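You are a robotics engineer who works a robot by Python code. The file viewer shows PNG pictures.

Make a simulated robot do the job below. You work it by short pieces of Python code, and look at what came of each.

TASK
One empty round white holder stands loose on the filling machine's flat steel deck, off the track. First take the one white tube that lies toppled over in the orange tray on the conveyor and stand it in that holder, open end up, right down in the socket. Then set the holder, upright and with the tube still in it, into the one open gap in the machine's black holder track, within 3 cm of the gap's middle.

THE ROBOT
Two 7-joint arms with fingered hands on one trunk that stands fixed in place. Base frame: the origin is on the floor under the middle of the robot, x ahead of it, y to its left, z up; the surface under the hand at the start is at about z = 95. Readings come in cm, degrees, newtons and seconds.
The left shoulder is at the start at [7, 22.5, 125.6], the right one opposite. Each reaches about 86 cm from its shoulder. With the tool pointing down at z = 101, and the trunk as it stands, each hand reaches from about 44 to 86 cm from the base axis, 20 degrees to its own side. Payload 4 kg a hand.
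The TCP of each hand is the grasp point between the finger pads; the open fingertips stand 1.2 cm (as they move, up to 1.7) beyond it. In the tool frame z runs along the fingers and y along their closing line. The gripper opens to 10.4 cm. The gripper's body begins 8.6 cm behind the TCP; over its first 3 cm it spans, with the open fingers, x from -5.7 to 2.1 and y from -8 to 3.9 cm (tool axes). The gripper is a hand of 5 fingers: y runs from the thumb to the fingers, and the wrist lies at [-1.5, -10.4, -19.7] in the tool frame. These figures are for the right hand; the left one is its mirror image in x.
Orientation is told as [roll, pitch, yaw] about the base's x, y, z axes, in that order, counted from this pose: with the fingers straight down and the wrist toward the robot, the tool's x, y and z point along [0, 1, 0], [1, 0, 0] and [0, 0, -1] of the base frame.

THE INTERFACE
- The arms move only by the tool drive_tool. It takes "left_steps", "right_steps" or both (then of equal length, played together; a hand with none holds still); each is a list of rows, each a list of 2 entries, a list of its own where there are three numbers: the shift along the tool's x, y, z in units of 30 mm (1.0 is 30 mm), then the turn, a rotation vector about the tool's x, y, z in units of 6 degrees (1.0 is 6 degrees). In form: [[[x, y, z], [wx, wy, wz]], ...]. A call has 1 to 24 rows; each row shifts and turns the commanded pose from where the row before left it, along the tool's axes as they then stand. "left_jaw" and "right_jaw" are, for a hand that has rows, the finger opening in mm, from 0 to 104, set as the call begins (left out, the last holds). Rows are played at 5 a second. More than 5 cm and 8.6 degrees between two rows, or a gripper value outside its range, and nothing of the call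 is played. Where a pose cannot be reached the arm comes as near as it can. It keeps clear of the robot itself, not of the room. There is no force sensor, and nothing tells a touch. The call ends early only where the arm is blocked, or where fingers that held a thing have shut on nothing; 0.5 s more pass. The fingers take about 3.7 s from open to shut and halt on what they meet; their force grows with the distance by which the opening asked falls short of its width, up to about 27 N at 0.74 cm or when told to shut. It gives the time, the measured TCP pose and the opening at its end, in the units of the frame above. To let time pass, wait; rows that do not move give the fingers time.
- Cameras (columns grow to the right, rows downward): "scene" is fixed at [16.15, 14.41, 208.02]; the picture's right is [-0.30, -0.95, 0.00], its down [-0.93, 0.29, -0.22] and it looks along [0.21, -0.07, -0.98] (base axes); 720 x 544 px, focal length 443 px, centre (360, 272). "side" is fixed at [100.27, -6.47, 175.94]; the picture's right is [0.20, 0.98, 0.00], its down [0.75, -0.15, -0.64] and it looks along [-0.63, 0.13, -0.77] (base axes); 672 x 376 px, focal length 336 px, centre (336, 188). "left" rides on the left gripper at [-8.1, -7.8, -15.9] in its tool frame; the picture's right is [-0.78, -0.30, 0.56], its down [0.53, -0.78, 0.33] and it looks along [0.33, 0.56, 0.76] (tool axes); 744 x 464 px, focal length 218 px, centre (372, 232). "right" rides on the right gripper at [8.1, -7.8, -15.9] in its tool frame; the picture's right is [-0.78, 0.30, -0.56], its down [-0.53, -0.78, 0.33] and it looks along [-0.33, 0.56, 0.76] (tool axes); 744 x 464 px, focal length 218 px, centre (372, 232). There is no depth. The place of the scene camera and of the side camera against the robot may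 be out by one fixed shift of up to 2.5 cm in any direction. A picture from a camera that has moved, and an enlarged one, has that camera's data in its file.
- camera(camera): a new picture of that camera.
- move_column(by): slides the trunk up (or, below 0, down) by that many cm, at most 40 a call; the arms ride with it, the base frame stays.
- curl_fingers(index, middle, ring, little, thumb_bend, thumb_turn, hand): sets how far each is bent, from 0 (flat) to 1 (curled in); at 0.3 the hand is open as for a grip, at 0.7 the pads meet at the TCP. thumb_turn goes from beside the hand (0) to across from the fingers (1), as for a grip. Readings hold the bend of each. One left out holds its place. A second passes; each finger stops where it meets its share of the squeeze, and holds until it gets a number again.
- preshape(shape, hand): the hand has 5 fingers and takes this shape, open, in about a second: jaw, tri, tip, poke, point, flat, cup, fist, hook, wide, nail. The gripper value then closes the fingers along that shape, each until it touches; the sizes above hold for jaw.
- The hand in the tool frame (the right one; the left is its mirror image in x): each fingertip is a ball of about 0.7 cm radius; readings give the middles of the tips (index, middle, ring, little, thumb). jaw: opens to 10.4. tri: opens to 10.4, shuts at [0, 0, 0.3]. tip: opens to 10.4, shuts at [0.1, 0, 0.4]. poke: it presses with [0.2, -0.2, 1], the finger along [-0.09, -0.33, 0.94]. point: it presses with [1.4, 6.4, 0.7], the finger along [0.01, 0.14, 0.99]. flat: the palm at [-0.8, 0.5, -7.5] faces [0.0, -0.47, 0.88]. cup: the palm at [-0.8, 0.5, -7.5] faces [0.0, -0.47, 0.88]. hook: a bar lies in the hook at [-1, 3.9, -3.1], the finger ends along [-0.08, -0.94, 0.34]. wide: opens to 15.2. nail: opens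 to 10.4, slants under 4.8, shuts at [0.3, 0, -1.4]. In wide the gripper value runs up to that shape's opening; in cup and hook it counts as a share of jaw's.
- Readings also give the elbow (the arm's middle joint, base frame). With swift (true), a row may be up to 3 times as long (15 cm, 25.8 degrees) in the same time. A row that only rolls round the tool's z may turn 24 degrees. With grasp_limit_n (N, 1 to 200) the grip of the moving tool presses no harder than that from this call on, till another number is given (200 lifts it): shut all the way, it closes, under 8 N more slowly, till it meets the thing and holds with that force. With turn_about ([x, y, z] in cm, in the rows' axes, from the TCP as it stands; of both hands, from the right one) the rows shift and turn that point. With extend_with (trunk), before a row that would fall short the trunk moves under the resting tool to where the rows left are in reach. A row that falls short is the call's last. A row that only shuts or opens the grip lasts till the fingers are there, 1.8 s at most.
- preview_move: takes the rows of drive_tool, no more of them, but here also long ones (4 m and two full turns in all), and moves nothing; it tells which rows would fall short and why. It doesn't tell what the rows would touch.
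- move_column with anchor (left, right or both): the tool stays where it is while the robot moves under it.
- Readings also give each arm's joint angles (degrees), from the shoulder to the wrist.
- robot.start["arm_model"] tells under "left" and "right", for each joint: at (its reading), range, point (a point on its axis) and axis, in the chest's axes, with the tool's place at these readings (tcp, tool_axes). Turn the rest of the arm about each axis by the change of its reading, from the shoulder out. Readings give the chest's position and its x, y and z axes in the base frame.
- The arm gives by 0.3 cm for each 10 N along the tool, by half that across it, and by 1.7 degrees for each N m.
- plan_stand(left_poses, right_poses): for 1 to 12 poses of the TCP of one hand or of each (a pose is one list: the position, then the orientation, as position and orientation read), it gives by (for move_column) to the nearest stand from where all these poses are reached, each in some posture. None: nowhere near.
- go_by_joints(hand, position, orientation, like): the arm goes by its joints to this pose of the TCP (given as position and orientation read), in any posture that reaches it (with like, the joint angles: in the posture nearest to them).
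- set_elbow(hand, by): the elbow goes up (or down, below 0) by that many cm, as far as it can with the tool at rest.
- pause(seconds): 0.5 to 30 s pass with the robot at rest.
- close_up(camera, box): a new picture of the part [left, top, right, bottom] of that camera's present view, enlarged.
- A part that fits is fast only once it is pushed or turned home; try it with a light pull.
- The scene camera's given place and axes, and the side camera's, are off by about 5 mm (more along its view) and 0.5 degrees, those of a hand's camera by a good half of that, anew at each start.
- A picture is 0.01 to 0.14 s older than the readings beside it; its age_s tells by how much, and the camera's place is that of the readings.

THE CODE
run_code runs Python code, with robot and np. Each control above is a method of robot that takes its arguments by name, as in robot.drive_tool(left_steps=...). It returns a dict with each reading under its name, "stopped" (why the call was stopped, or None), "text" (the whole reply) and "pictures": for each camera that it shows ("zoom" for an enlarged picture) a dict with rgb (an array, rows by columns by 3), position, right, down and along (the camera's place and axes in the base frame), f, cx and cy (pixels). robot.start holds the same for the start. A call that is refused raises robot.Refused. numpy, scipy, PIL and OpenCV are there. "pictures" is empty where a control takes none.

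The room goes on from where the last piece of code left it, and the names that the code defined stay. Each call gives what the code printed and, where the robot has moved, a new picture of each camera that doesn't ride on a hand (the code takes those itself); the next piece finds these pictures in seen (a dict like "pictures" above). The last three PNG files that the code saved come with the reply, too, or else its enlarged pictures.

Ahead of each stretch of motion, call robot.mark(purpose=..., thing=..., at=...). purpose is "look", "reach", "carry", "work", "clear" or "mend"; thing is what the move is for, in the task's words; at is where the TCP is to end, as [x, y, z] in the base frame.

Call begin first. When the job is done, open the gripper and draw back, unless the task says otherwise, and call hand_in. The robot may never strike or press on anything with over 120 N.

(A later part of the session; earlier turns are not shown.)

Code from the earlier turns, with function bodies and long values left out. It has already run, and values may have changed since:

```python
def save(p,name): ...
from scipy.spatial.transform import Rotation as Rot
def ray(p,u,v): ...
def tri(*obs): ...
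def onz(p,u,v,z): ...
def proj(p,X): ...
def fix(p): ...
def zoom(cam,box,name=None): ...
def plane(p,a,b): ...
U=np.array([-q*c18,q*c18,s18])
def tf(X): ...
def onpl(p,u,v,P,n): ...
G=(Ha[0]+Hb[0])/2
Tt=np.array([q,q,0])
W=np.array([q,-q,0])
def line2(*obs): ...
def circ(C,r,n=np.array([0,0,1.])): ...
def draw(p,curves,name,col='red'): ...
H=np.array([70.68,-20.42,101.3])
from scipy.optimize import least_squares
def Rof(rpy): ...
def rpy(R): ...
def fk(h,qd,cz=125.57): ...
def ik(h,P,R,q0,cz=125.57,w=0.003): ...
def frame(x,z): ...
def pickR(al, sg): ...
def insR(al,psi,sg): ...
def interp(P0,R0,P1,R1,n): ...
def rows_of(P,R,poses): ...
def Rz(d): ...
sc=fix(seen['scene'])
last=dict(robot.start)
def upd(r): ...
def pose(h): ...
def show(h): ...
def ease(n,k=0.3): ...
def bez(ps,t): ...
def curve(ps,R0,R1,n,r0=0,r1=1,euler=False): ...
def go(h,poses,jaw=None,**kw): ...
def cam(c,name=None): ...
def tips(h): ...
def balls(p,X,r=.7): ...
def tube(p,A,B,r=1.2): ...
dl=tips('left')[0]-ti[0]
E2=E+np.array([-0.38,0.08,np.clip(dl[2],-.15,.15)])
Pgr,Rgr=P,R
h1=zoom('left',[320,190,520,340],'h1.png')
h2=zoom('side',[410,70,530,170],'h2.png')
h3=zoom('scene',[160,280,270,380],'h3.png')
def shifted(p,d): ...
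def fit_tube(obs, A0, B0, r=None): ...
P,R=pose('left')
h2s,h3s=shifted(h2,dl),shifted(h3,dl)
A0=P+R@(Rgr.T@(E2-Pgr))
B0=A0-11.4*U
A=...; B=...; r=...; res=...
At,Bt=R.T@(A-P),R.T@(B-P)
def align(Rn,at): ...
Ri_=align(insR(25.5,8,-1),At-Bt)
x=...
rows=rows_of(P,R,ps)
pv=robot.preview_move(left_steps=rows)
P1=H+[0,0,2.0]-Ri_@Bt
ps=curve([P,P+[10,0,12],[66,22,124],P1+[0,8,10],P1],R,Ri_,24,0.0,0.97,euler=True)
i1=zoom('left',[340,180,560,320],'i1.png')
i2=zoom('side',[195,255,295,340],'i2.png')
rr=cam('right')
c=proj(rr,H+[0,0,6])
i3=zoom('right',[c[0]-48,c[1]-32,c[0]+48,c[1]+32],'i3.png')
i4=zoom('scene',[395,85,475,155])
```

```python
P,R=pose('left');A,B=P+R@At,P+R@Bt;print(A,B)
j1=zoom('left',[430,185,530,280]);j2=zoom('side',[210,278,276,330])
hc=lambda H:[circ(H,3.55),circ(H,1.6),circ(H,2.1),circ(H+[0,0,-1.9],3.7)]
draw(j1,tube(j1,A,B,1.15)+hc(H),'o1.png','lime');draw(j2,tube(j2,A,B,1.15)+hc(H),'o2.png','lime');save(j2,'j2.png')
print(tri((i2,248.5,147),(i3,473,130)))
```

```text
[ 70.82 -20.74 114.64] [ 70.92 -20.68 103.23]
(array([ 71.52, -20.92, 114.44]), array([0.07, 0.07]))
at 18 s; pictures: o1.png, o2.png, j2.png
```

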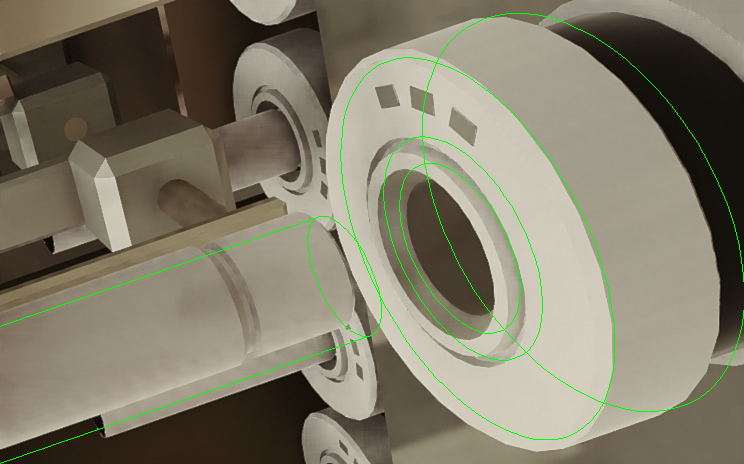

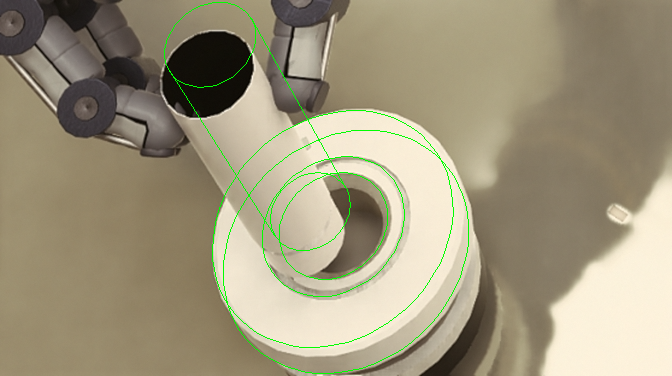

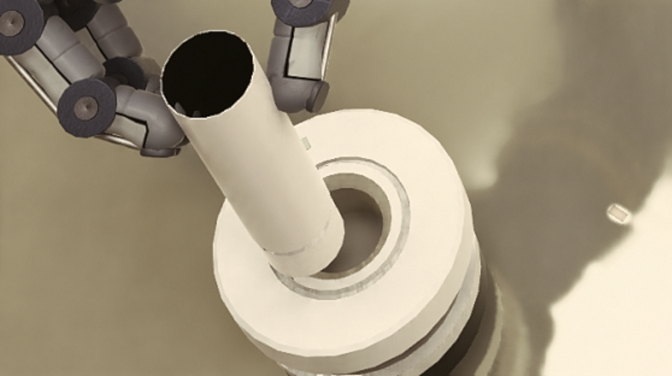

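```python
def fit_holder(p,circs,sil,H0,wz=0.0):
    def f(x):
        o_=[]
        for r,dz,px in circs:
            uv=proj(p,x+[0,0,dz]+r*np.stack([np.cos(tt),np.sin(tt),0*tt],1))
            for u in px:
                d=np.linalg.norm(uv-u,axis=1);k=d.argmin();t=uv[(k+1)%len(tt)]-uv[k-1];t/=np.linalg.norm(t);o_.append((u[0]-uv[k][0])*t[1]-(u[1]-uv[k][1])*t[0])
        for r,px in sil:
            for u,v in px:
                o,d=ray(p,u,v);n=np.cross([0,0,1.],d);n/=np.linalg.norm(n);o_.append((abs((x-o)@n)-r)*p['f']/((x-o)@p['along']))
        return np.r_[o_,wz*(x[2]-H0[2])]
    tt=np.linspace(0,2*np.pi,720,endpoint=False)
    s=least_squares(f,H0,diff_step=1e-5);return s.x,s.fun
Hl,res=fit_holder(j1,[(1.6,0,[(393,169),(378,197),(385,245),(410,297),(445,331),(475,340),(494,318),(490,268),(465,215),(430,178)])],[(3.7,[(440,32),(620,424)])],H);print(Hl,res)
Hs,res=fit_holder(j2,[(1.6,0,[(345,173),(375,183),(392,213),(383,248),(350,274),(325,279)])],[],H,1000);print(Hs,res)
j1s,i1s,j2s=shifted(j1,H-Hl),shifted(i1,H-Hl),shifted(j2,H-Hs)
print('marks',proj(j1s,np.array([(69.34,-22.98,101.3),(68.51,-22.33,101.3),(68.0,-21.47,101.3)])))
A2,B2,r,res=fit_tube([(j1s,[(10,316),(190,247),(10,445),(240,359)]),(i1s,[(60,283)]),(j2s,[(170,111),(258,245),(251,48),(336,205)])],A,B)
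print(A2,B2,r,res,(A2-B2)/11.4)
print('top',onz(j2s,207,74,114.3),'bottom',tri((j1s,322,268),(j2s,305,241)))
draw(j1s,tube(j1s,A2,B2,r)+hc(H),'o1.png','lime');draw(j2s,tube(j2s,A2,B2,r)+hc(H)+balls(j2s,tips('left')),'o2.png','lime');draw(i4,tube(i4,A2,B2,r)+hc(H)+balls(i4,tips('left')),'o3.png','lime')
```

```text
[ 70.66 -20.46 101.73] [-2.87 -0.76  1.36  0.8   0.82 -2.29 -1.64  0.67  1.41  0.76 -0.58 -1.04  0.  ]
[ 70.7 -20.3 101.3] [ 0.16  0.98 -0.42 -0.6   0.95  0.29 -0.  ]
marks [[381.18 100.37]
 [416.9  105.17]
 [456.64 131.32]]
[ 71.36 -21.05 114.64] [ 71.46 -21.08 103.23] 1.1582094875576752 [-0.1   0.    0.01 -0.07  0.06  0.05 -0.    0.05  0.01] [-0.01  0.    1.  ]
top [ 71.42 -21.03 114.3 ] bottom (array([ 71.56, -21.08, 102.79]), array([0.01, 0.01]))
at 18 s; pictures: o1.png, o2.png, o3.png
```

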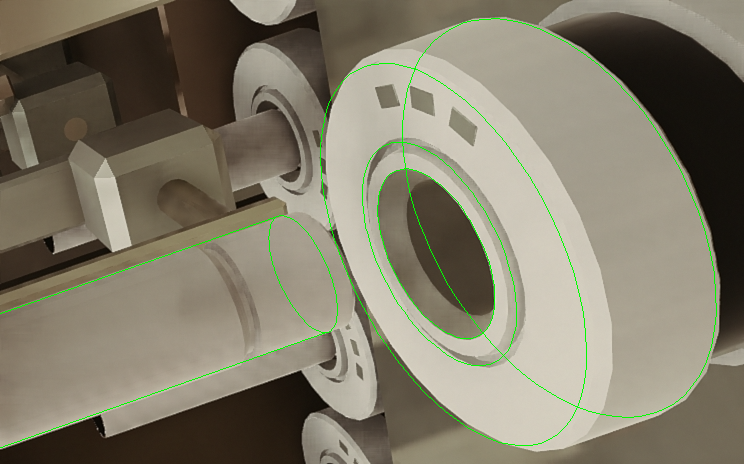

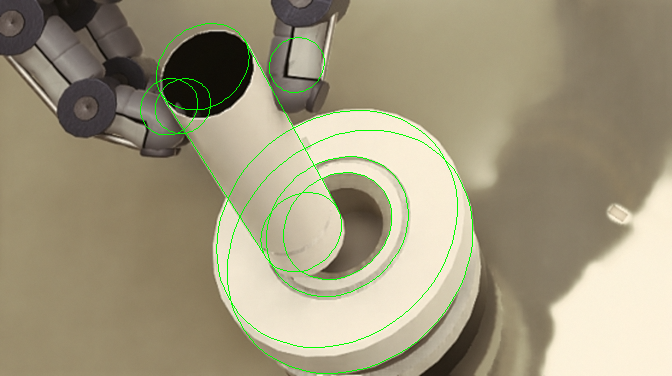

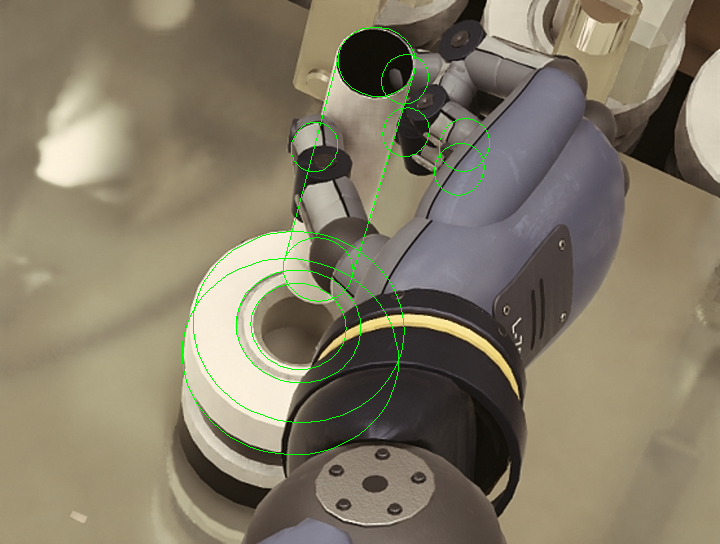

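```python
P,R=pose('left')
dlH=np.array([71.47,-21.08,102.95])-(P+R@Bt);print(dlH)
R1=align(R,At-Bt);P1=H+[0,0,0.25]-dlH-R1@Bt
go('left',curve([P,np.r_[P1[:2],P[2]-.3],P1],R,R1,4))
j1=zoom('left',[430,185,530,280]);j2=zoom('side',[210,278,276,330]);i4=zoom('scene',[400,90,460,150])
P,R=pose('left');A,B=P+R@At+dlH,P+R@Bt+dlH;print(A,B)
j1s,j2s=shifted(j1,H-Hl),shifted(j2,H-Hs)
for p,n in((j1s,'o1.png'),(j2s,'o2.png'),(i4,'o3.png')): draw(p,tube(p,A,B,1.16)+[circ(H,1.6)],n,'lime')
```

```text
[ 0.55 -0.4  -0.28]
t 18.9 stopped None
  position [69.85, -20.14, 111.07]
  orientation [64.2, -1.2, -82.2]
  grip_width 1.83
  bend [0.64, 0.63, 1.0, 1.0, 0.63, 1.0]
  fingertips [[-0.92, 1.48, 0.41], [0.92, 1.53, 0.38], [2.55, -0.4, -6.52], [3.73, -0.52, -7.09], [0.04, -1.67, 0.29]]
  joint angles [70.6, -9.2, -92.3, 55.3, 3.6, -34.1, 6.2]
  elbow [37.69, 15.29, 126.96]
  chest [0.11, -0.12, 137.59]
  err [-0.01  0.06  0.15]
[ 70.68 -20.36 113.11] [ 70.63 -20.37 101.7 ]
at 19 s; pictures: scene, side, o1.png, o2.png, o3.png
```

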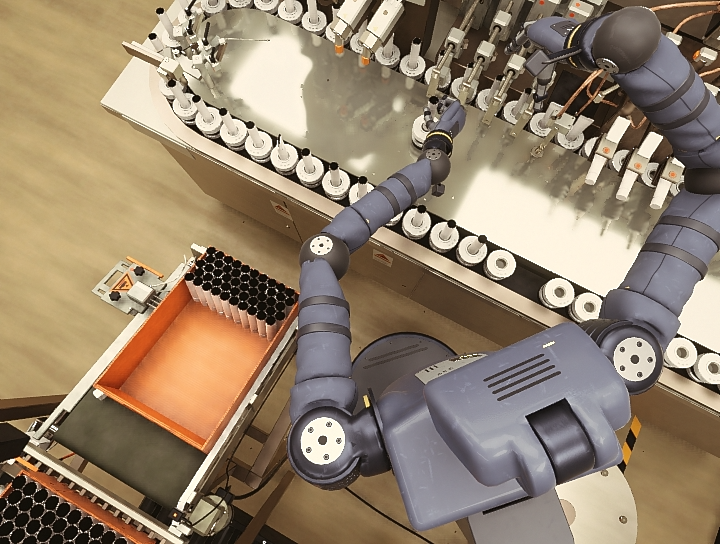

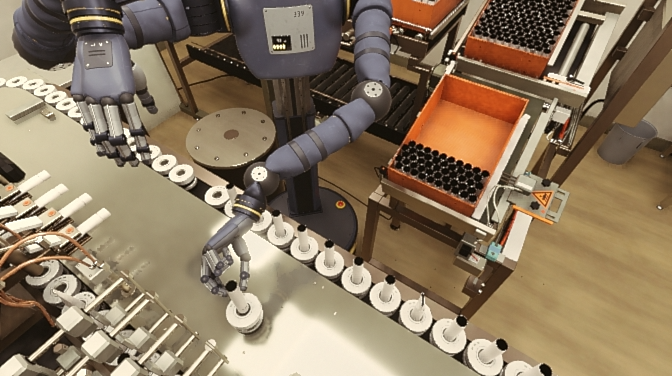

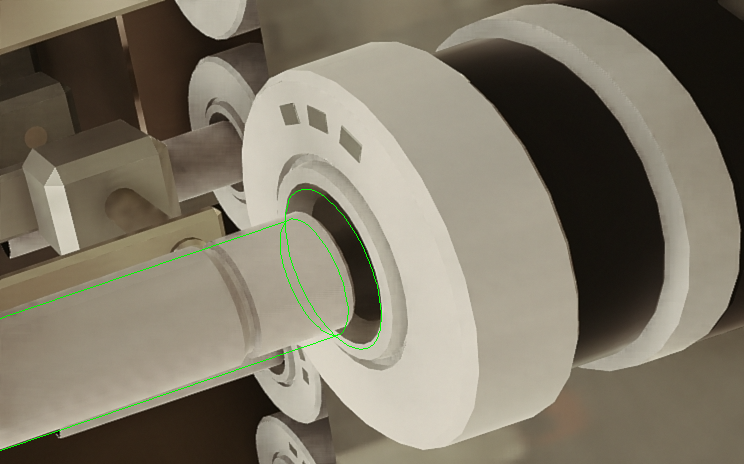

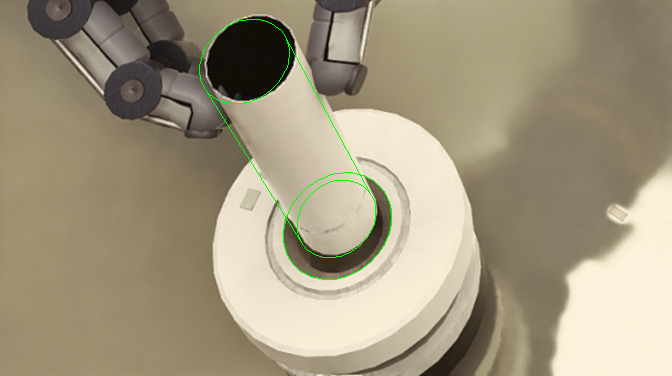

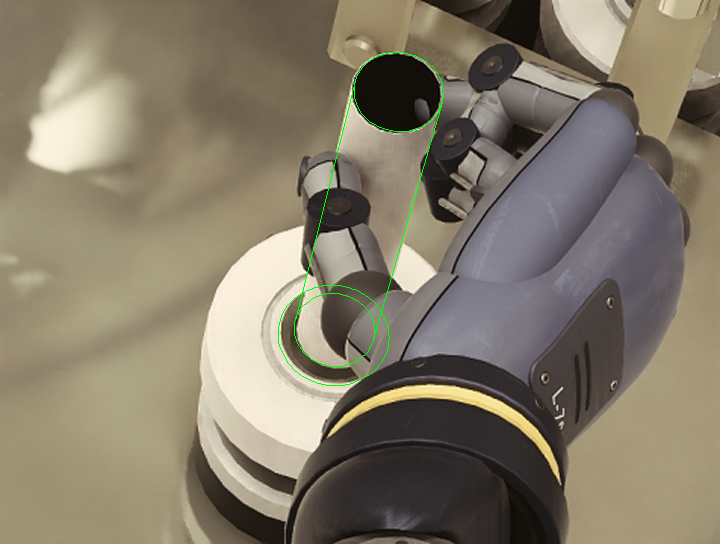

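```python
P,R=pose('left');P1=P+[0.03,-0.04,-3.0]
robot.mark(purpose='carry',thing='the white tube, down into the socket of the holder',at=[float(v) for v in P1])
go('left',curve([P,P1],R,R,7))
j1=zoom('left',[380,185,520,300]);j2=zoom('side',[210,278,276,330]);i4=zoom('scene',[400,90,460,150])
P,R=pose('left');A,B=P+R@At+dlH,P+R@Bt+dlH;print(A,B)
j1s,j2s=shifted(j1,H-Hl),shifted(j2,H-Hs)
for p,n in((j1s,'o1.png'),(j2s,'o2.png'),(i4,'o3.png')): draw(p,tube(p,A,B,1.16)+[circ(H,1.6)],n,'lime')
```

```text
t 20.5 stopped stopped in row 7 (left hand): the held thing left the tool; the commanded pose is now the measured one
  position [69.67, -20.26, 107.99]
  orientation [64.2, -1.2, -82.2]
  grip_width 0.02
  bend [0.68, 0.7, 0.95, 0.96, 0.71, 1.0]
  fingertips [[-0.85, 0.83, 0.4], [0.86, 0.71, 0.44], [2.49, -0.7, -5.64], [3.57, -0.81, -6.17], [-0.03, -0.69, 0.36]]
  joint angles [67.8, -10.6, -93.5, 51.3, -1.3, -31.5, 10.0]
  elbow [36.7, 14.5, 125.35]
  chest [0.13, -0.12, 137.57]
  err [-0.21 -0.08 -0.08]
[ 70.5  -20.48 110.03] [ 70.45 -20.49  98.62]
at 21 s; pictures: scene, side, o1.png, o2.png, o3.png
```

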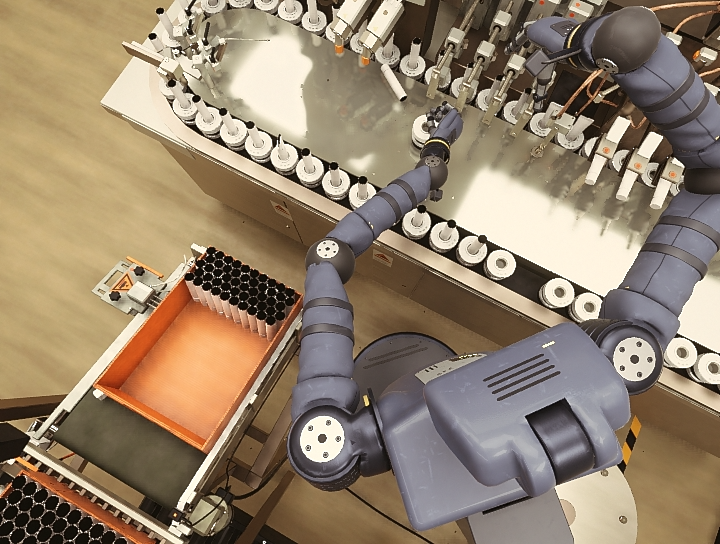

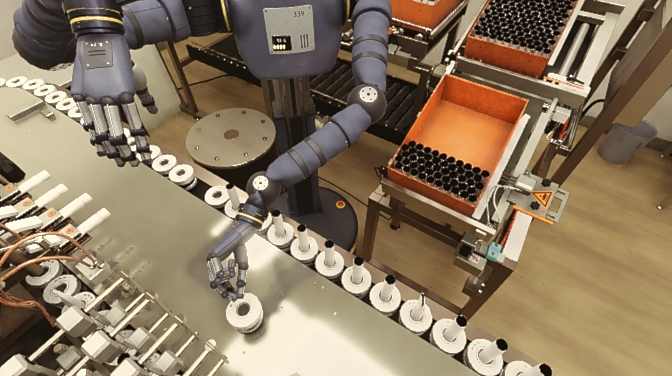

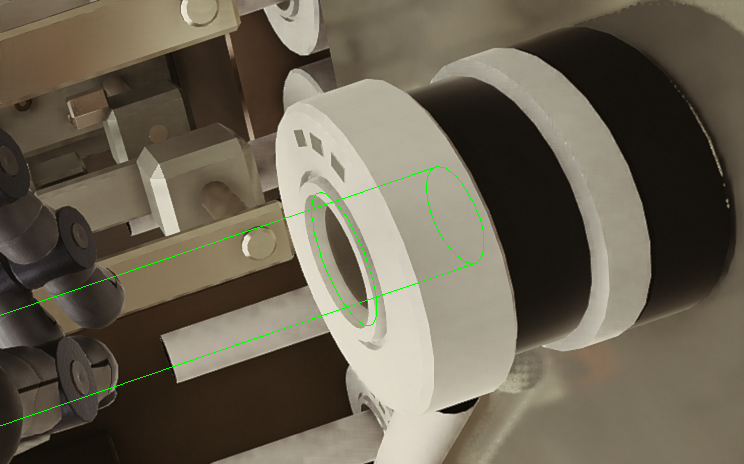

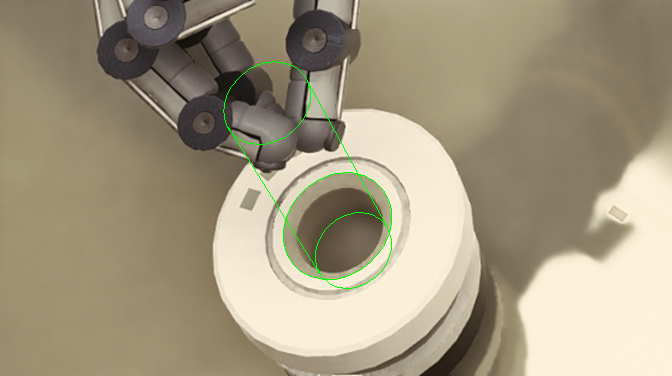

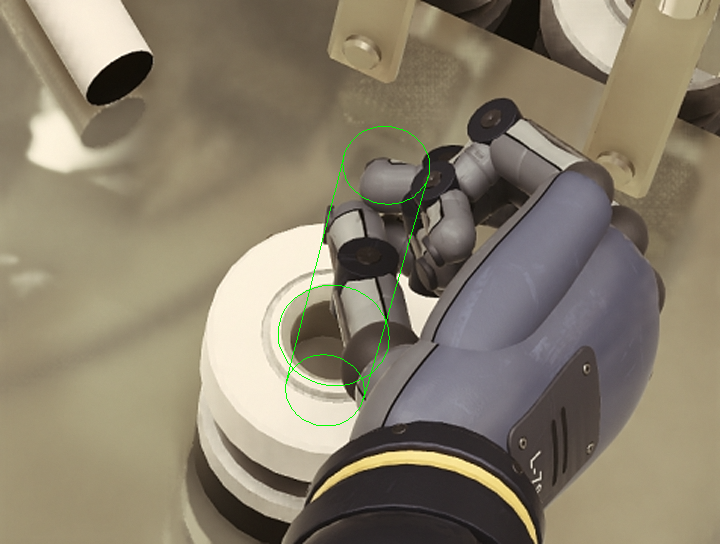

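```python
import time
k0=zoom('scene',[330,30,470,135]);time.sleep(2)
k1=zoom('scene',[330,30,470,135],'k1.png');k2=zoom('side',[120,270,330,376],'k2.png');k3=cam('left','k3.png')
print(np.abs(k0['rgb'].astype(int)-k1['rgb']).max(2).__gt__(50).sum())
```

```text
0
at 21 s; pictures: k1.png, k2.png, k3.png
```

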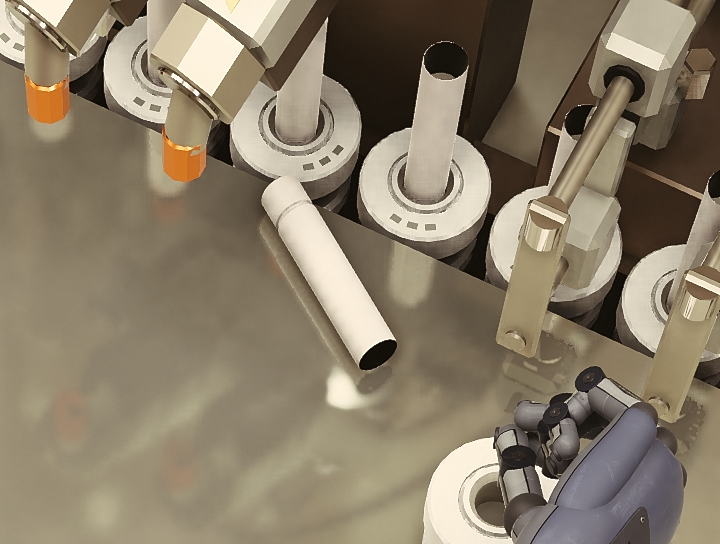

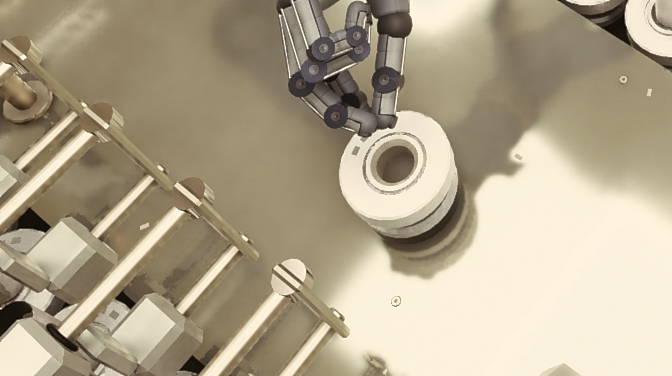

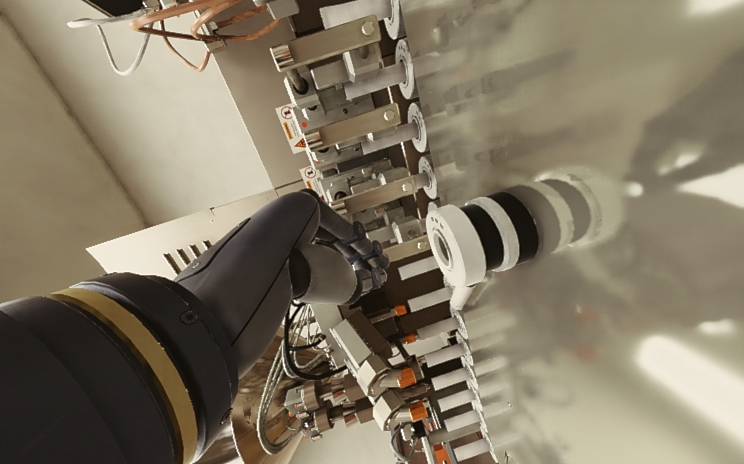

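```python
Eo=onz(k1,378,354,96.0);Ec=onz(k1,281,191,96.0);print(Eo,Ec,np.linalg.norm(Eo-Ec),np.degrees(np.arctan2(*(Ec-Eo)[[1,0]])))
rr=cam('right');c=proj(rr,(Eo+Ec)/2);print(c)
m1=zoom('right',[c[0]-60,c[1]-55,c[0]+100,c[1]+65],'m1.png')
m2=zoom('left',[310,215,530,400],'m2.png')
m3=zoom('scene',[320,0,500,135],'m3.png')
```

```text
[ 83.69 -18.83  96.  ] [ 94.88 -16.95  96.  ] 11.342329725552833 9.542635447075893
[304.44 189.04]
at 21 s; pictures: m1.png, m2.png, m3.png
```

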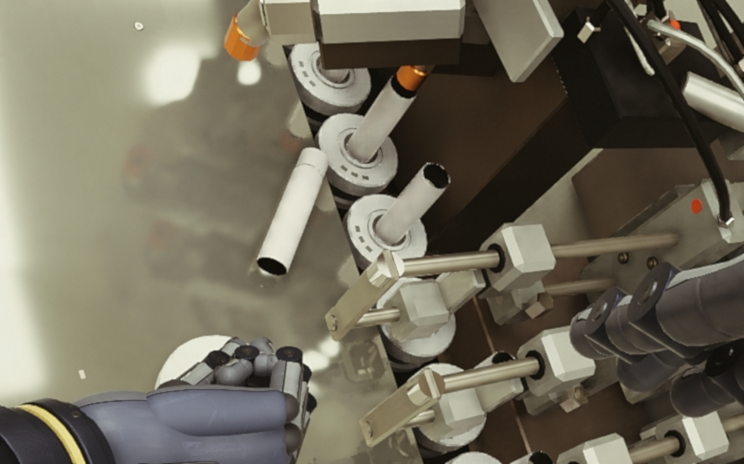

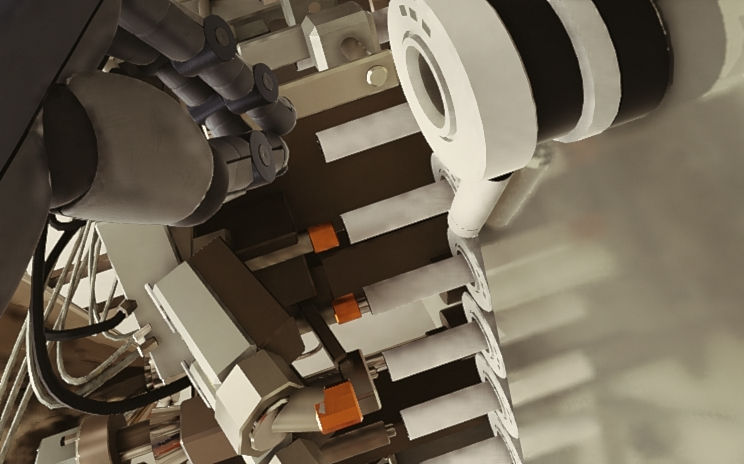

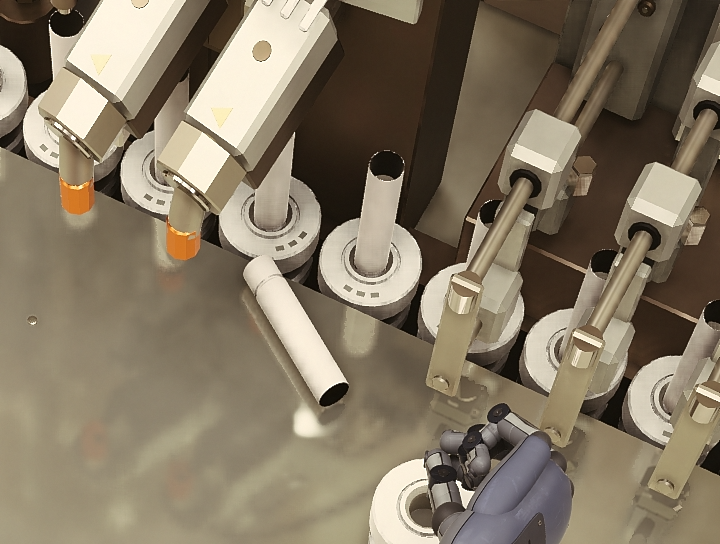

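```python
P,R=pose('left')
def tl(x): return R.T@(x[0]-dlH-P),x[1]
print('little PIP',tl(tri((k2,322,48),(m1,288,354),(k1,590,377))))
print('little DIP',tl(tri((k2,357,35),(m1,245,351),(k1,556,412))))
print('thumb IP',tl(tri((k2,384,80),(m1,218,357),(k1,517,455))))
print('open end',tri((k1,378,354),(m1,272,266)))
print('br1 low',tri((m3,440,383),(m1,331,321),(m2,377,75)),'br1 top',tri((m3,466,281),(m1,392,264),(k2,288,275)))
print('br2 top',tri((m3,589,335),(m1,435,381),(k2,188,190)))
print('orange',tri((m3,183,243),(m1,242,40),(m2,340,405)))
print('far tube top',tri((m3,386,165),(m1,436,175)))
n1_=zoom('side',[190,170,310,315],'n1.png');n2_=zoom('scene',[395,90,485,210],'n2.png')
c=proj(rr,P+R@[0,-3,-8]);n3_=zoom('right',[c[0]-80,c[1]-50,c[0]+80,c[1]+50],'n3.png')
```

```text
little PIP (array([ 5.28,  1.  , -4.75]), array([0.07, 0.04, 0.1 ]))
little DIP (array([ 4.48, -0.94, -4.98]), array([0.12, 0.03, 0.13]))
thumb IP (array([ 0.9 , -1.66, -2.03]), array([0.05, 0.13, 0.12]))
open end (array([ 83.38, -18.66,  96.58]), array([0.04, 0.04]))
br1 low (array([ 79.1 , -24.18, 101.46]), array([0.08, 0.16, 0.15])) br1 top (array([ 79.72, -24.51, 110.65]), array([0.06, 0.07, 0.12]))
br2 top (array([ 73.88, -30.3 , 110.89]), array([0.11, 0.14, 0.15]))
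orange (array([ 88.84,  -9.29, 109.06]), array([0.18, 0.14, 0.13]))
far tube top (array([ 93.29, -24.8 , 105.08]), array([0.06, 0.06]))
at 21 s; pictures: n1.png, n2.png, n3.png
```

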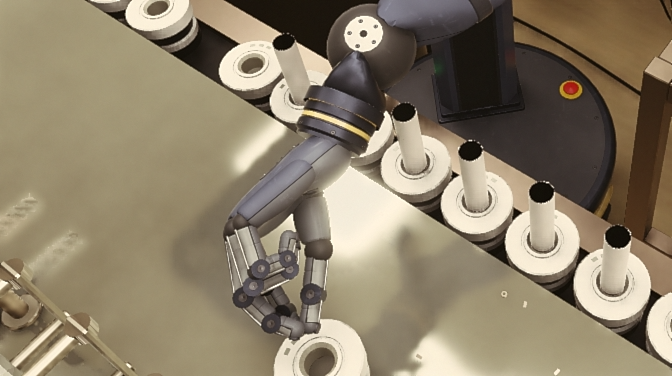

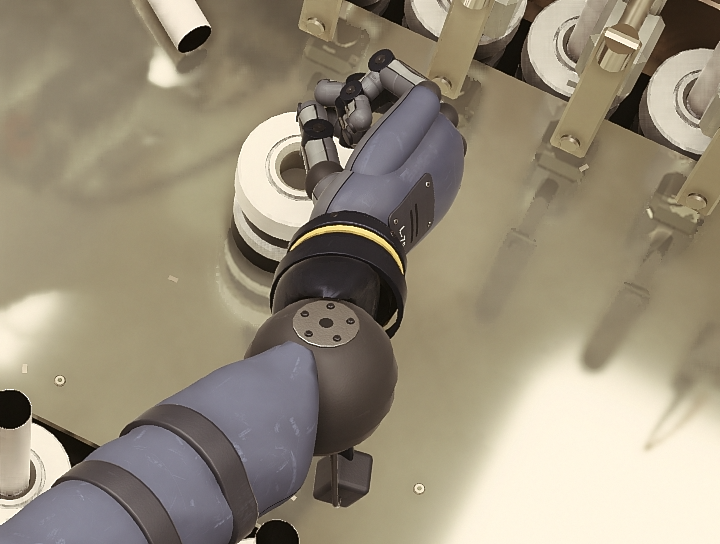

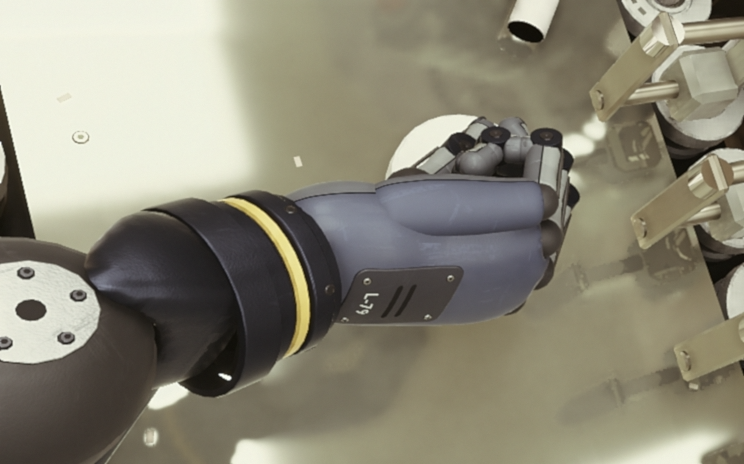

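```python
P,R=pose('left');Pp=np.array([67,28,134.])
robot.mark(purpose='mend',thing='the dropped white tube: left hand makes room',at=[67,28,120.5])
ps=curve([P,P+[-1,2,15],Pp+[0,-20,0],Pp],R,R,17)
pv=robot.preview_move(left_steps=rows_of(P,R,ps));print(pv['text'])
if 'every row is in reach' in pv['text']:
    go('left',ps,jaw=60)
    if last['left_elbow'][2]-13.5>122:
        upd(robot.move_column(by=-13.5));show('left');show('right')
```

```text
every row is in reach
left fingertips at the last pose, as now bent (base frame): [[67.0, 27.6, 133.1], [67.8, 27.8, 134.7], [63.0, 28.4, 138.8], [62.9, 28.5, 140.0], [67.2, 28.7, 134.0]]
t 24.6 stopped None
  position [67.07, 28.11, 134.2]
  orientation [64.2, -1.3, -82.2]
  grip_width 5.89
  bend [0.47, 0.47, 0.95, 0.96, 0.48, 1.0]
  fingertips [[-0.86, 3.75, 0.42], [0.78, 3.76, 0.46], [2.49, -0.7, -5.64], [3.57, -0.81, -6.17], [-0.03, -3.74, 0.29]]
  joint angles [110.1, 65.3, -104.9, 99.6, 96.7, -21.5, -70.5]
  elbow [21.77, 51.49, 142.31]
  chest [0.08, 0.0, 137.61]
  err [0.07 0.11 0.2 ]
t 26.9 stopped None
  position [67.09, 28.07, 120.8]
  orientation [64.3, -1.2, -82.2]
  grip_width 5.89
  bend [0.47, 0.47, 0.95, 0.96, 0.48, 1.0]
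  fingertips [[-0.86, 3.75, 0.42], [0.78, 3.76, 0.46], [2.49, -0.7, -5.64], [3.57, -0.81, -6.17], [-0.03, -3.74, 0.29]]
  joint angles [109.6, 65.4, -104.2, 99.7, 96.0, -21.8, -70.0]
  elbow [21.71, 51.59, 129.03]
  chest [0.06, -0.05, 124.11]
t 26.9 stopped None
  position [54.81, -26.75, 125.98]
  orientation [-0.1, 0.0, 0.1]
  grip_width 10.37
  bend [0.3, 0.3, 0.3, 0.3, 0.3, 0.97]
  fingertips [[0.58, 5.79, 0.34], [-1.1, 5.91, 0.42], [-2.8, 5.9, 0.0], [-4.29, 5.73, -1.93], [0.02, -5.93, 0.12]]
  joint angles [99.0, 53.3, -61.9, 101.6, -105.1, 98.0, -136.8]
  elbow [27.45, -47.83, 128.51]
  chest [0.06, -0.05, 124.11]
at 27 s; pictures: scene, side
```

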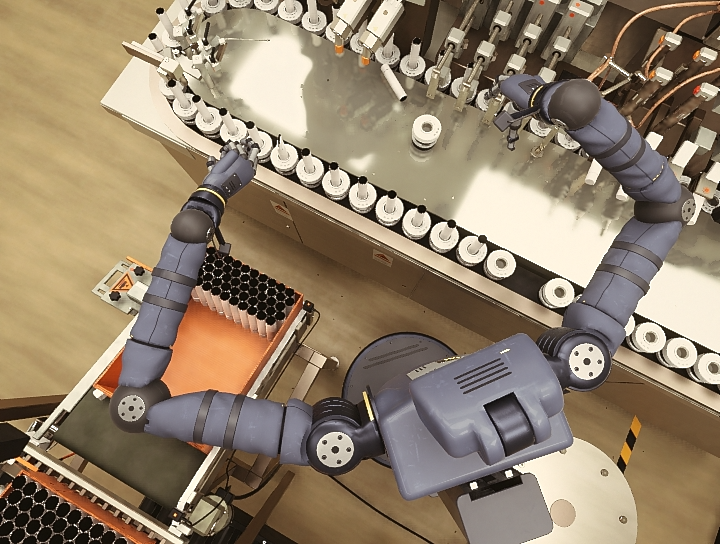

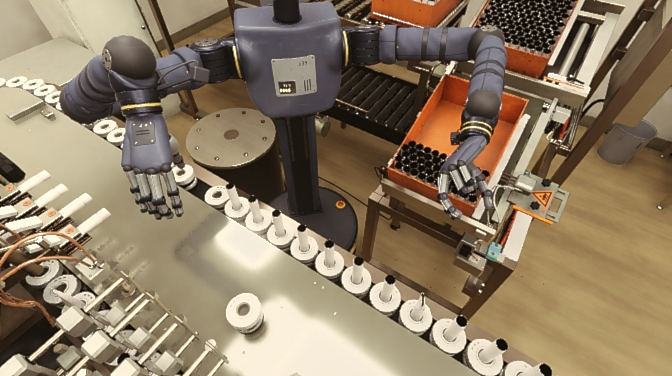

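```python
robot.mark(purpose='mend',thing='the dropped white tube: draw it away from the machine parts',at=[80.5,-17,97])
upd(robot.curl_fingers(hand='right',middle=0.08,thumb_turn=0.1,thumb_bend=0.3));show('right')
ll=cam('left');c=proj(ll,(Eo+Ec)/2+[0,0,6]);print(c)
p1=zoom('left',[c[0]-62,c[1]-55,c[0]+62,c[1]+45],'p1.png')
rr=cam('right','rr.png');c=proj(rr,(Eo+Ec)/2);print(c)
p2=zoom('right',[c[0]-60,c[1]-70,c[0]+100,c[1]+50],'p2.png')
```

```text
t 28.1 stopped None
  position [54.83, -26.79, 125.86]
  orientation [-0.1, 0.0, 0.1]
  grip_width 11.13
  bend [0.3, 0.09, 0.3, 0.3, 0.26, 0.68]
  fingertips [[0.58, 5.79, 0.34], [-1.05, 9.32, -0.8], [-2.8, 5.9, 0.0], [-4.29, 5.73, -1.93], [4.79, -6.02, -0.78]]
  joint angles [98.9, 53.3, -61.9, 101.7, -105.1, 97.9, -136.8]
  elbow [27.71, -48.13, 128.19]
  chest [0.08, -0.06, 124.11]
[398.92 114.73]
[320.76 163.98]
at 28 s; pictures: scene, side, p1.png, rr.png, p2.png
```

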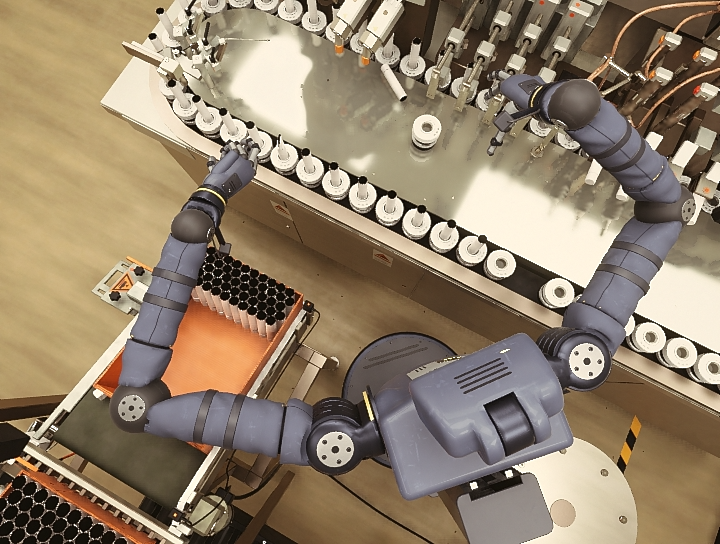

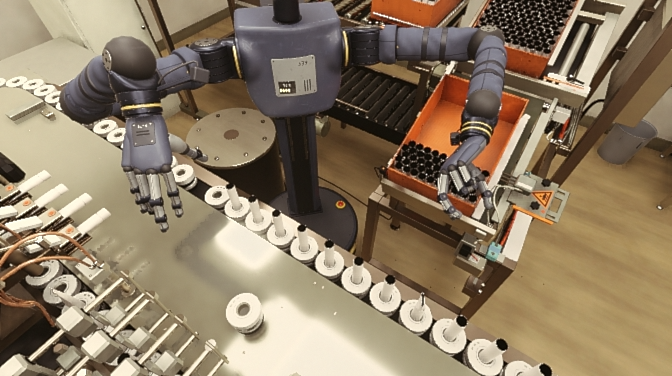

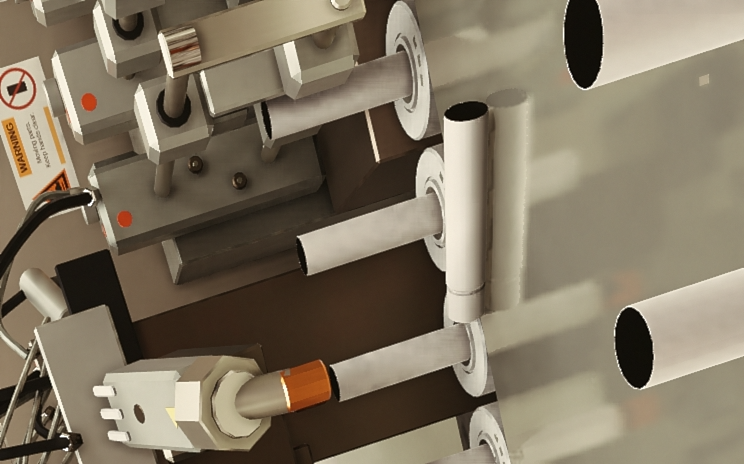

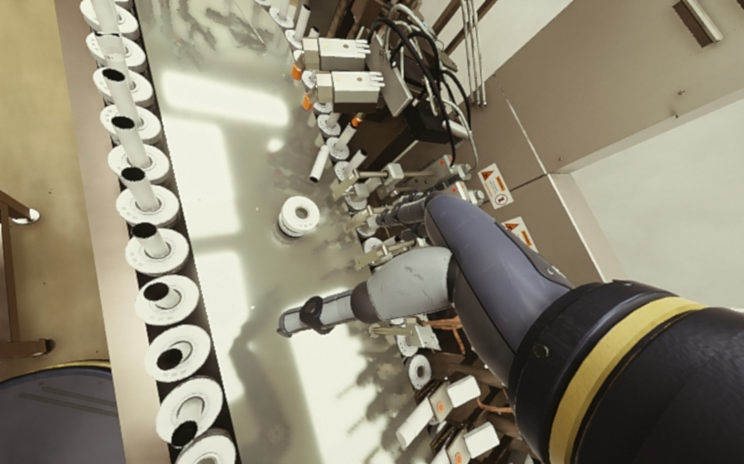

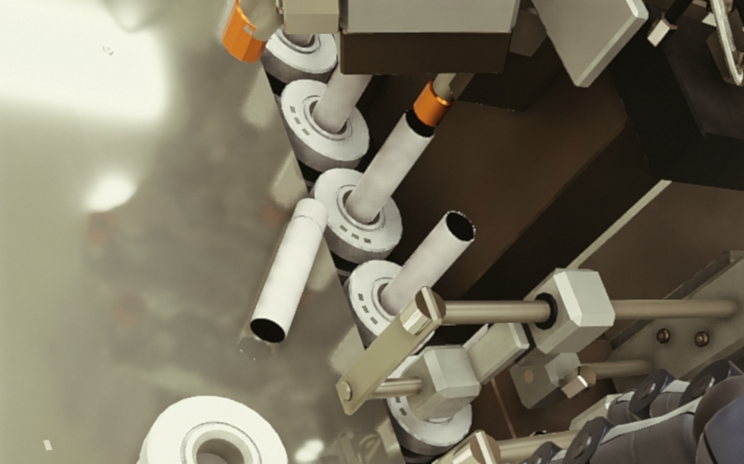

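```python
print(tri((k1,378,354),(p1,465,111),(p2,268,330)))
DH=np.array([0.52,-0.3,-0.25])   # picture frame minus robot readings
def seg(a,b,r,n=5): return [(np.array(a)+(np.array(b)-np.array(a))*t,r) for t in np.linspace(0,1,n)]
def hand_model(ft):
    ax=np.array([0,.602,.7985]);w=np.array([-1.5,-10.4,-19.7])
    m={'wrist':[(w,4.8)],'ring':[(w+ax*s+2.8*(np.cos(t)*np.array([1,0,0])+np.sin(t)*np.array([0,.7985,-.602])),1.0) for s in(5.5,8) for t in np.arange(0,6.28,.5)],'cam':[(np.array([8.1,-7.8,-15.9])-1.0*np.array([-.33,.56,.76]),2.4)]}
    mc=[(1.0,3.0,-7.9),(-1.0,3.2,-7.7),(-2.9,2.9,-7.7),(-4.6,2.3,-7.9)]
    m['palm']=sum([seg(c,w+ax*10+[(c[0]+1.7)*.6,0,0],1.25) for c in mc],[])
    m['fing']=[]
    for c,t in zip(mc,ft[:4]):
        c,t=np.array(c),np.array(t)
        k=np.array([c[0],c[1]-1.3,c[2]+3.8]) if t[2]<-4 else (c+t)/2+[0,1.3,0.3]
        m['fing']+=seg(c,k,.95)+seg(k,t,.75)
    m['thumb']=seg((0.3,-3.2,-10.3),(np.array([0.3,-3.2,-10.3])+ft[4])/2+[0,-.8,0],1.6)+seg((np.array([0.3,-3.2,-10.3])+ft[4])/2+[0,-.8,0],ft[4],.85)
    return m
OB={}
OB['br']=sum([seg(np.array([79.1,-24.2,101])-DH-8.1*k*Tt,np.array([79.7,-24.5,110.6])-DH-8.1*k*Tt,1.2,10)+seg(np.array([79.7,-24.5,110])-DH-8.1*k*Tt,np.array([79.7,-24.5,110])-DH-8.1*k*Tt+10*W,1.2,8) for k in range(5)],[])
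OB['sensor']=sum([[(np.array([88.8,-9.3,109])-DH+8.1*k*Tt,1.6),(np.array([89.6,-10.2,113])-DH+8.1*k*Tt,3.2),(np.array([92,-12.5,116])-DH+8.1*k*Tt,3.5),(np.array([94,-14.5,119])-DH+8.1*k*Tt,3.5)] for k in range(2)],[])
OB['track']=sum([seg(G-DH+8.08*k*Tt+[0,0,1],G-DH+8.08*k*Tt+[0,0,8.4],1.3,6) for k in range(2,12)],[])
OB['holder']=[(H-DH+[2.7*np.cos(t),2.7*np.sin(t),dz],1.1) for t in np.arange(0,6.28,.4) for dz in(-.8,-2.5,-4.5)]
def clear(poses,ft,skip=()):
    m=hand_model(ft);out={}
    for on,ob in OB.items():
        if on in skip: continue
        O=np.array([o[0] for o in ob]);Or=np.array([o[1] for o in ob]);best=(99,)
        for hn,pts in m.items():
            X=np.array([o[0] for o in pts],float);Xr=np.array([o[1] for o in pts])
            for i,(p,r_) in enumerate(poses):
                d=(np.linalg.norm((p+X@r_.T)[:,None]-O[None],axis=2)-Xr[:,None]-Or[None]).min()
                if d<best[0]:best=(round(float(d),1),hn,i)
        out[on]=best
    return out
ft=np.array(last['right_fingertips']);St=(ft[0]+ft[2])/2
dT=(Ec-Eo)/np.linalg.norm(Ec-Eo)
S0=Eo-DH+3.0*dT+[0,0,0.7]
Rs=Rof([0,-5,-10]);print(S0,S0-Rs@St,Rs)
P,R=pose('right');Ph=S0+[-0.5,0.3,4]-Rs@St
ps=curve([P,P+[10,11,-4],Ph+[-4,3,8],Ph],R,Rs,14)
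print(clear(ps,ft),clear([(S0-Rs@St,Rs)],ft))
print(ik('right',S0-Rs@St,Rs,np.array([80,10,-70,40,-105,50,-136]),124.1))
pv=robot.preview_move(right_steps=rows_of(P,R,ps+[(S0-Rs@St-[0,0,.4],Rs)]));print(pv['text'])
```

```text
(array([ 83.4 , -18.73,  96.33]), array([0.08, 0.12, 0.04]))
[ 86.13 -18.04  96.95] [ 80.57 -15.93  96.61] [[ 0.17  0.98  0.09]
 [ 0.98 -0.17 -0.02]
 [ 0.    0.09 -1.  ]]
{'br': (1.7, 'palm', 13), 'sensor': (4.7, 'fing', 10), 'track': (12.9, 'thumb', 9), 'holder': (5.5, 'thumb', 13)} {'br': (1.6, 'palm', 0), 'sensor': (6.5, 'palm', 0), 'track': (13.0, 'cam', 0), 'holder': (3.9, 'thumb', 0)}
(array([  80.82,    9.58,  -86.26,   33.51, -125.74,   50.72, -134.1 ]), np.float64(0.0010052882657766659))
every row is in reach
right fingertips at the last pose, as now bent (base frame): [[86.4, -16.3, 96.5], [89.6, -18.6, 97.9], [85.9, -19.7, 96.8], [85.3, -21.1, 98.6], [75.5, -10.0, 96.6]]
at 28 s; pictures: scene, side
```

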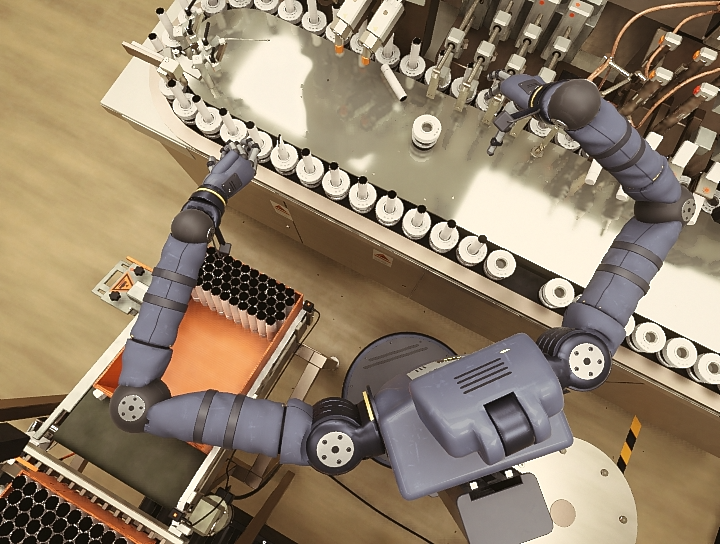

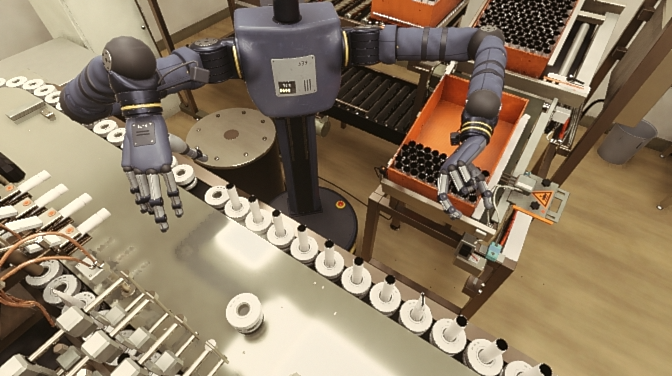

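```python
Rs=Rof([0,-5,-13]);Ph=S0+[-0.5,0.8,4]-Rs@St
ps=curve([P,P+[10,11,-4],Ph+[-4,3,8],Ph],R,Rs,15)
go('right',ps)
p1=zoom('left',[337,35,480,160]);p2=zoom('right',[290,150,450,270]);p3=zoom('scene',[350,40,480,140])
for p,n,d in((p1,'o1.png',0),(p2,'o2.png',0),(p3,'o3.png',1)): draw(p,tube(p,Eo-DH*(1-d),Ec-DH*(1-d),1.16)+balls(p,tips('right')+DH*d),n,'lime')
```

```text
t 31.5 stopped None
  position [80.28, -14.71, 100.68]
  orientation [0.0, -4.7, -12.9]
  grip_width 13.79
  bend [0.3, 0.08, 0.3, 0.3, 0.29, 0.11]
  fingertips [[0.58, 5.79, 0.34], [-1.2, 9.6, -0.86], [-2.8, 5.9, 0.0], [-4.42, 5.64, -1.89], [10.59, -3.48, -6.67]]
  joint angles [82.3, 9.3, -79.1, 36.8, -132.1, 58.9, -131.6]
  elbow [39.42, -26.12, 120.12]
  chest [0.1, -0.05, 124.11]
  err [0.09 0.13 0.07]
at 32 s; pictures: scene, side, o1.png, o2.png, o3.png
```

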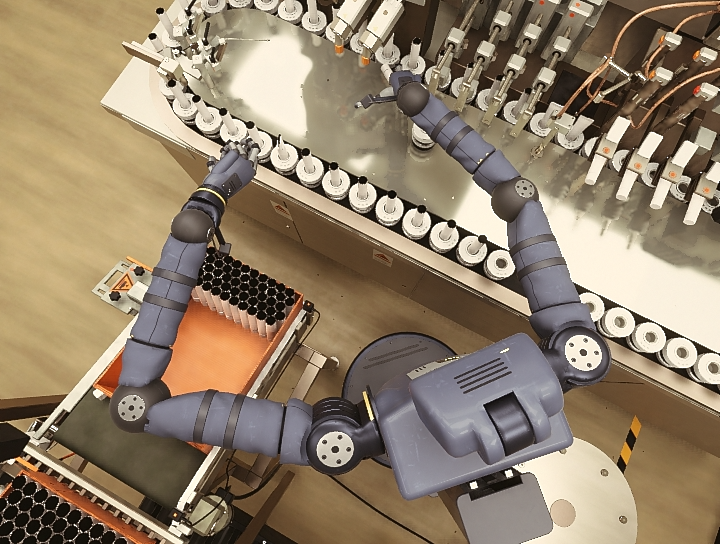

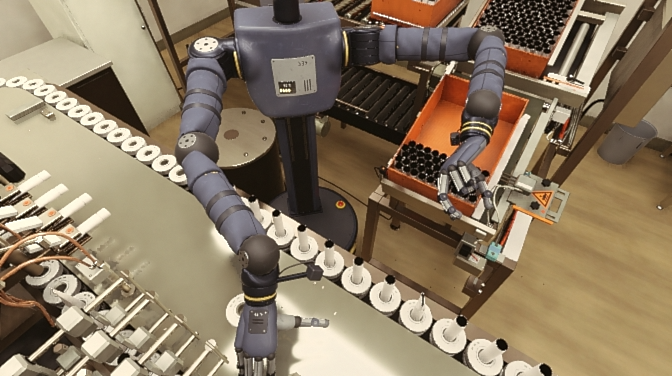

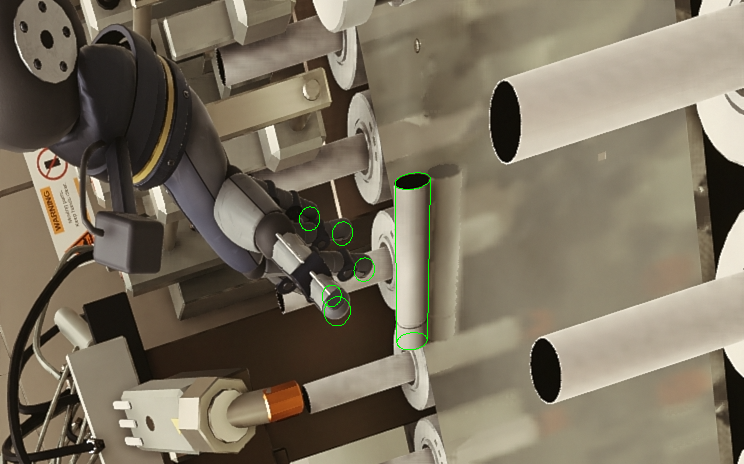

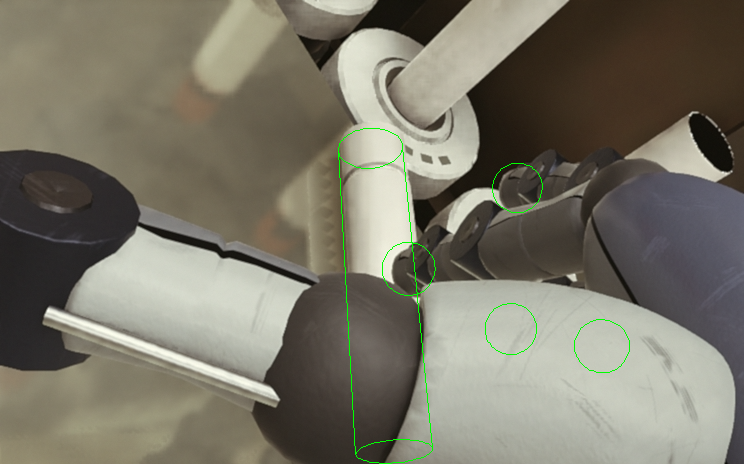

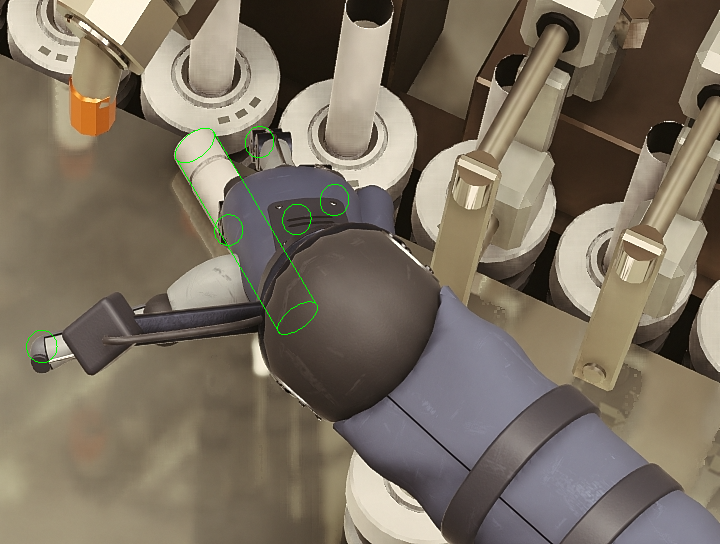

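```python
P,R=pose('right');ft=np.array(last['right_fingertips']);P1=S0+[0,-0.08,0]-Rs@St
go('right',curve([P,P1+[0,0,2.5],P1],R,Rs,7))
def look3(E1,E2_):
    global p1,p2,p3
    c=proj(ll,(E1+E2_)/2);p1=zoom('left',[c[0]-62,max(0,c[1]-45),c[0]+62,max(0,c[1]-45)+80]);p2=zoom('right',[290,130,450,250]);c=proj(sc,(E1+E2_)/2);p3=zoom('scene',[c[0]-50,c[1]-35,c[0]+60,c[1]+50])
    for p,n,d in((p1,'o1.png',0),(p2,'o2.png',0),(p3,'o3.png',1)): draw(p,tube(p,E1-DH*(1-d),E2_-DH*(1-d),1.16)+balls(p,tips('right')+DH*d),n,'lime')
look3(Eo,Ec)
```

```text
t 33.3 stopped None
  position [80.85, -15.87, 96.58]
  orientation [-0.1, -5.4, -13.0]
  grip_width 13.78
  bend [0.3, 0.08, 0.3, 0.3, 0.29, 0.11]
  fingertips [[0.58, 5.79, 0.34], [-1.2, 9.6, -0.86], [-2.81, 6.02, 0.05], [-4.42, 5.64, -1.89], [10.59, -3.48, -6.67]]
  joint angles [79.2, 7.5, -80.1, 31.1, -132.7, 52.9, -132.4]
  elbow [39.73, -24.78, 118.31]
  chest [0.04, -0.05, 124.11]
  err [ 0.16 -0.15 -0.03]
at 33 s; pictures: scene, side, o1.png, o2.png, o3.png
```

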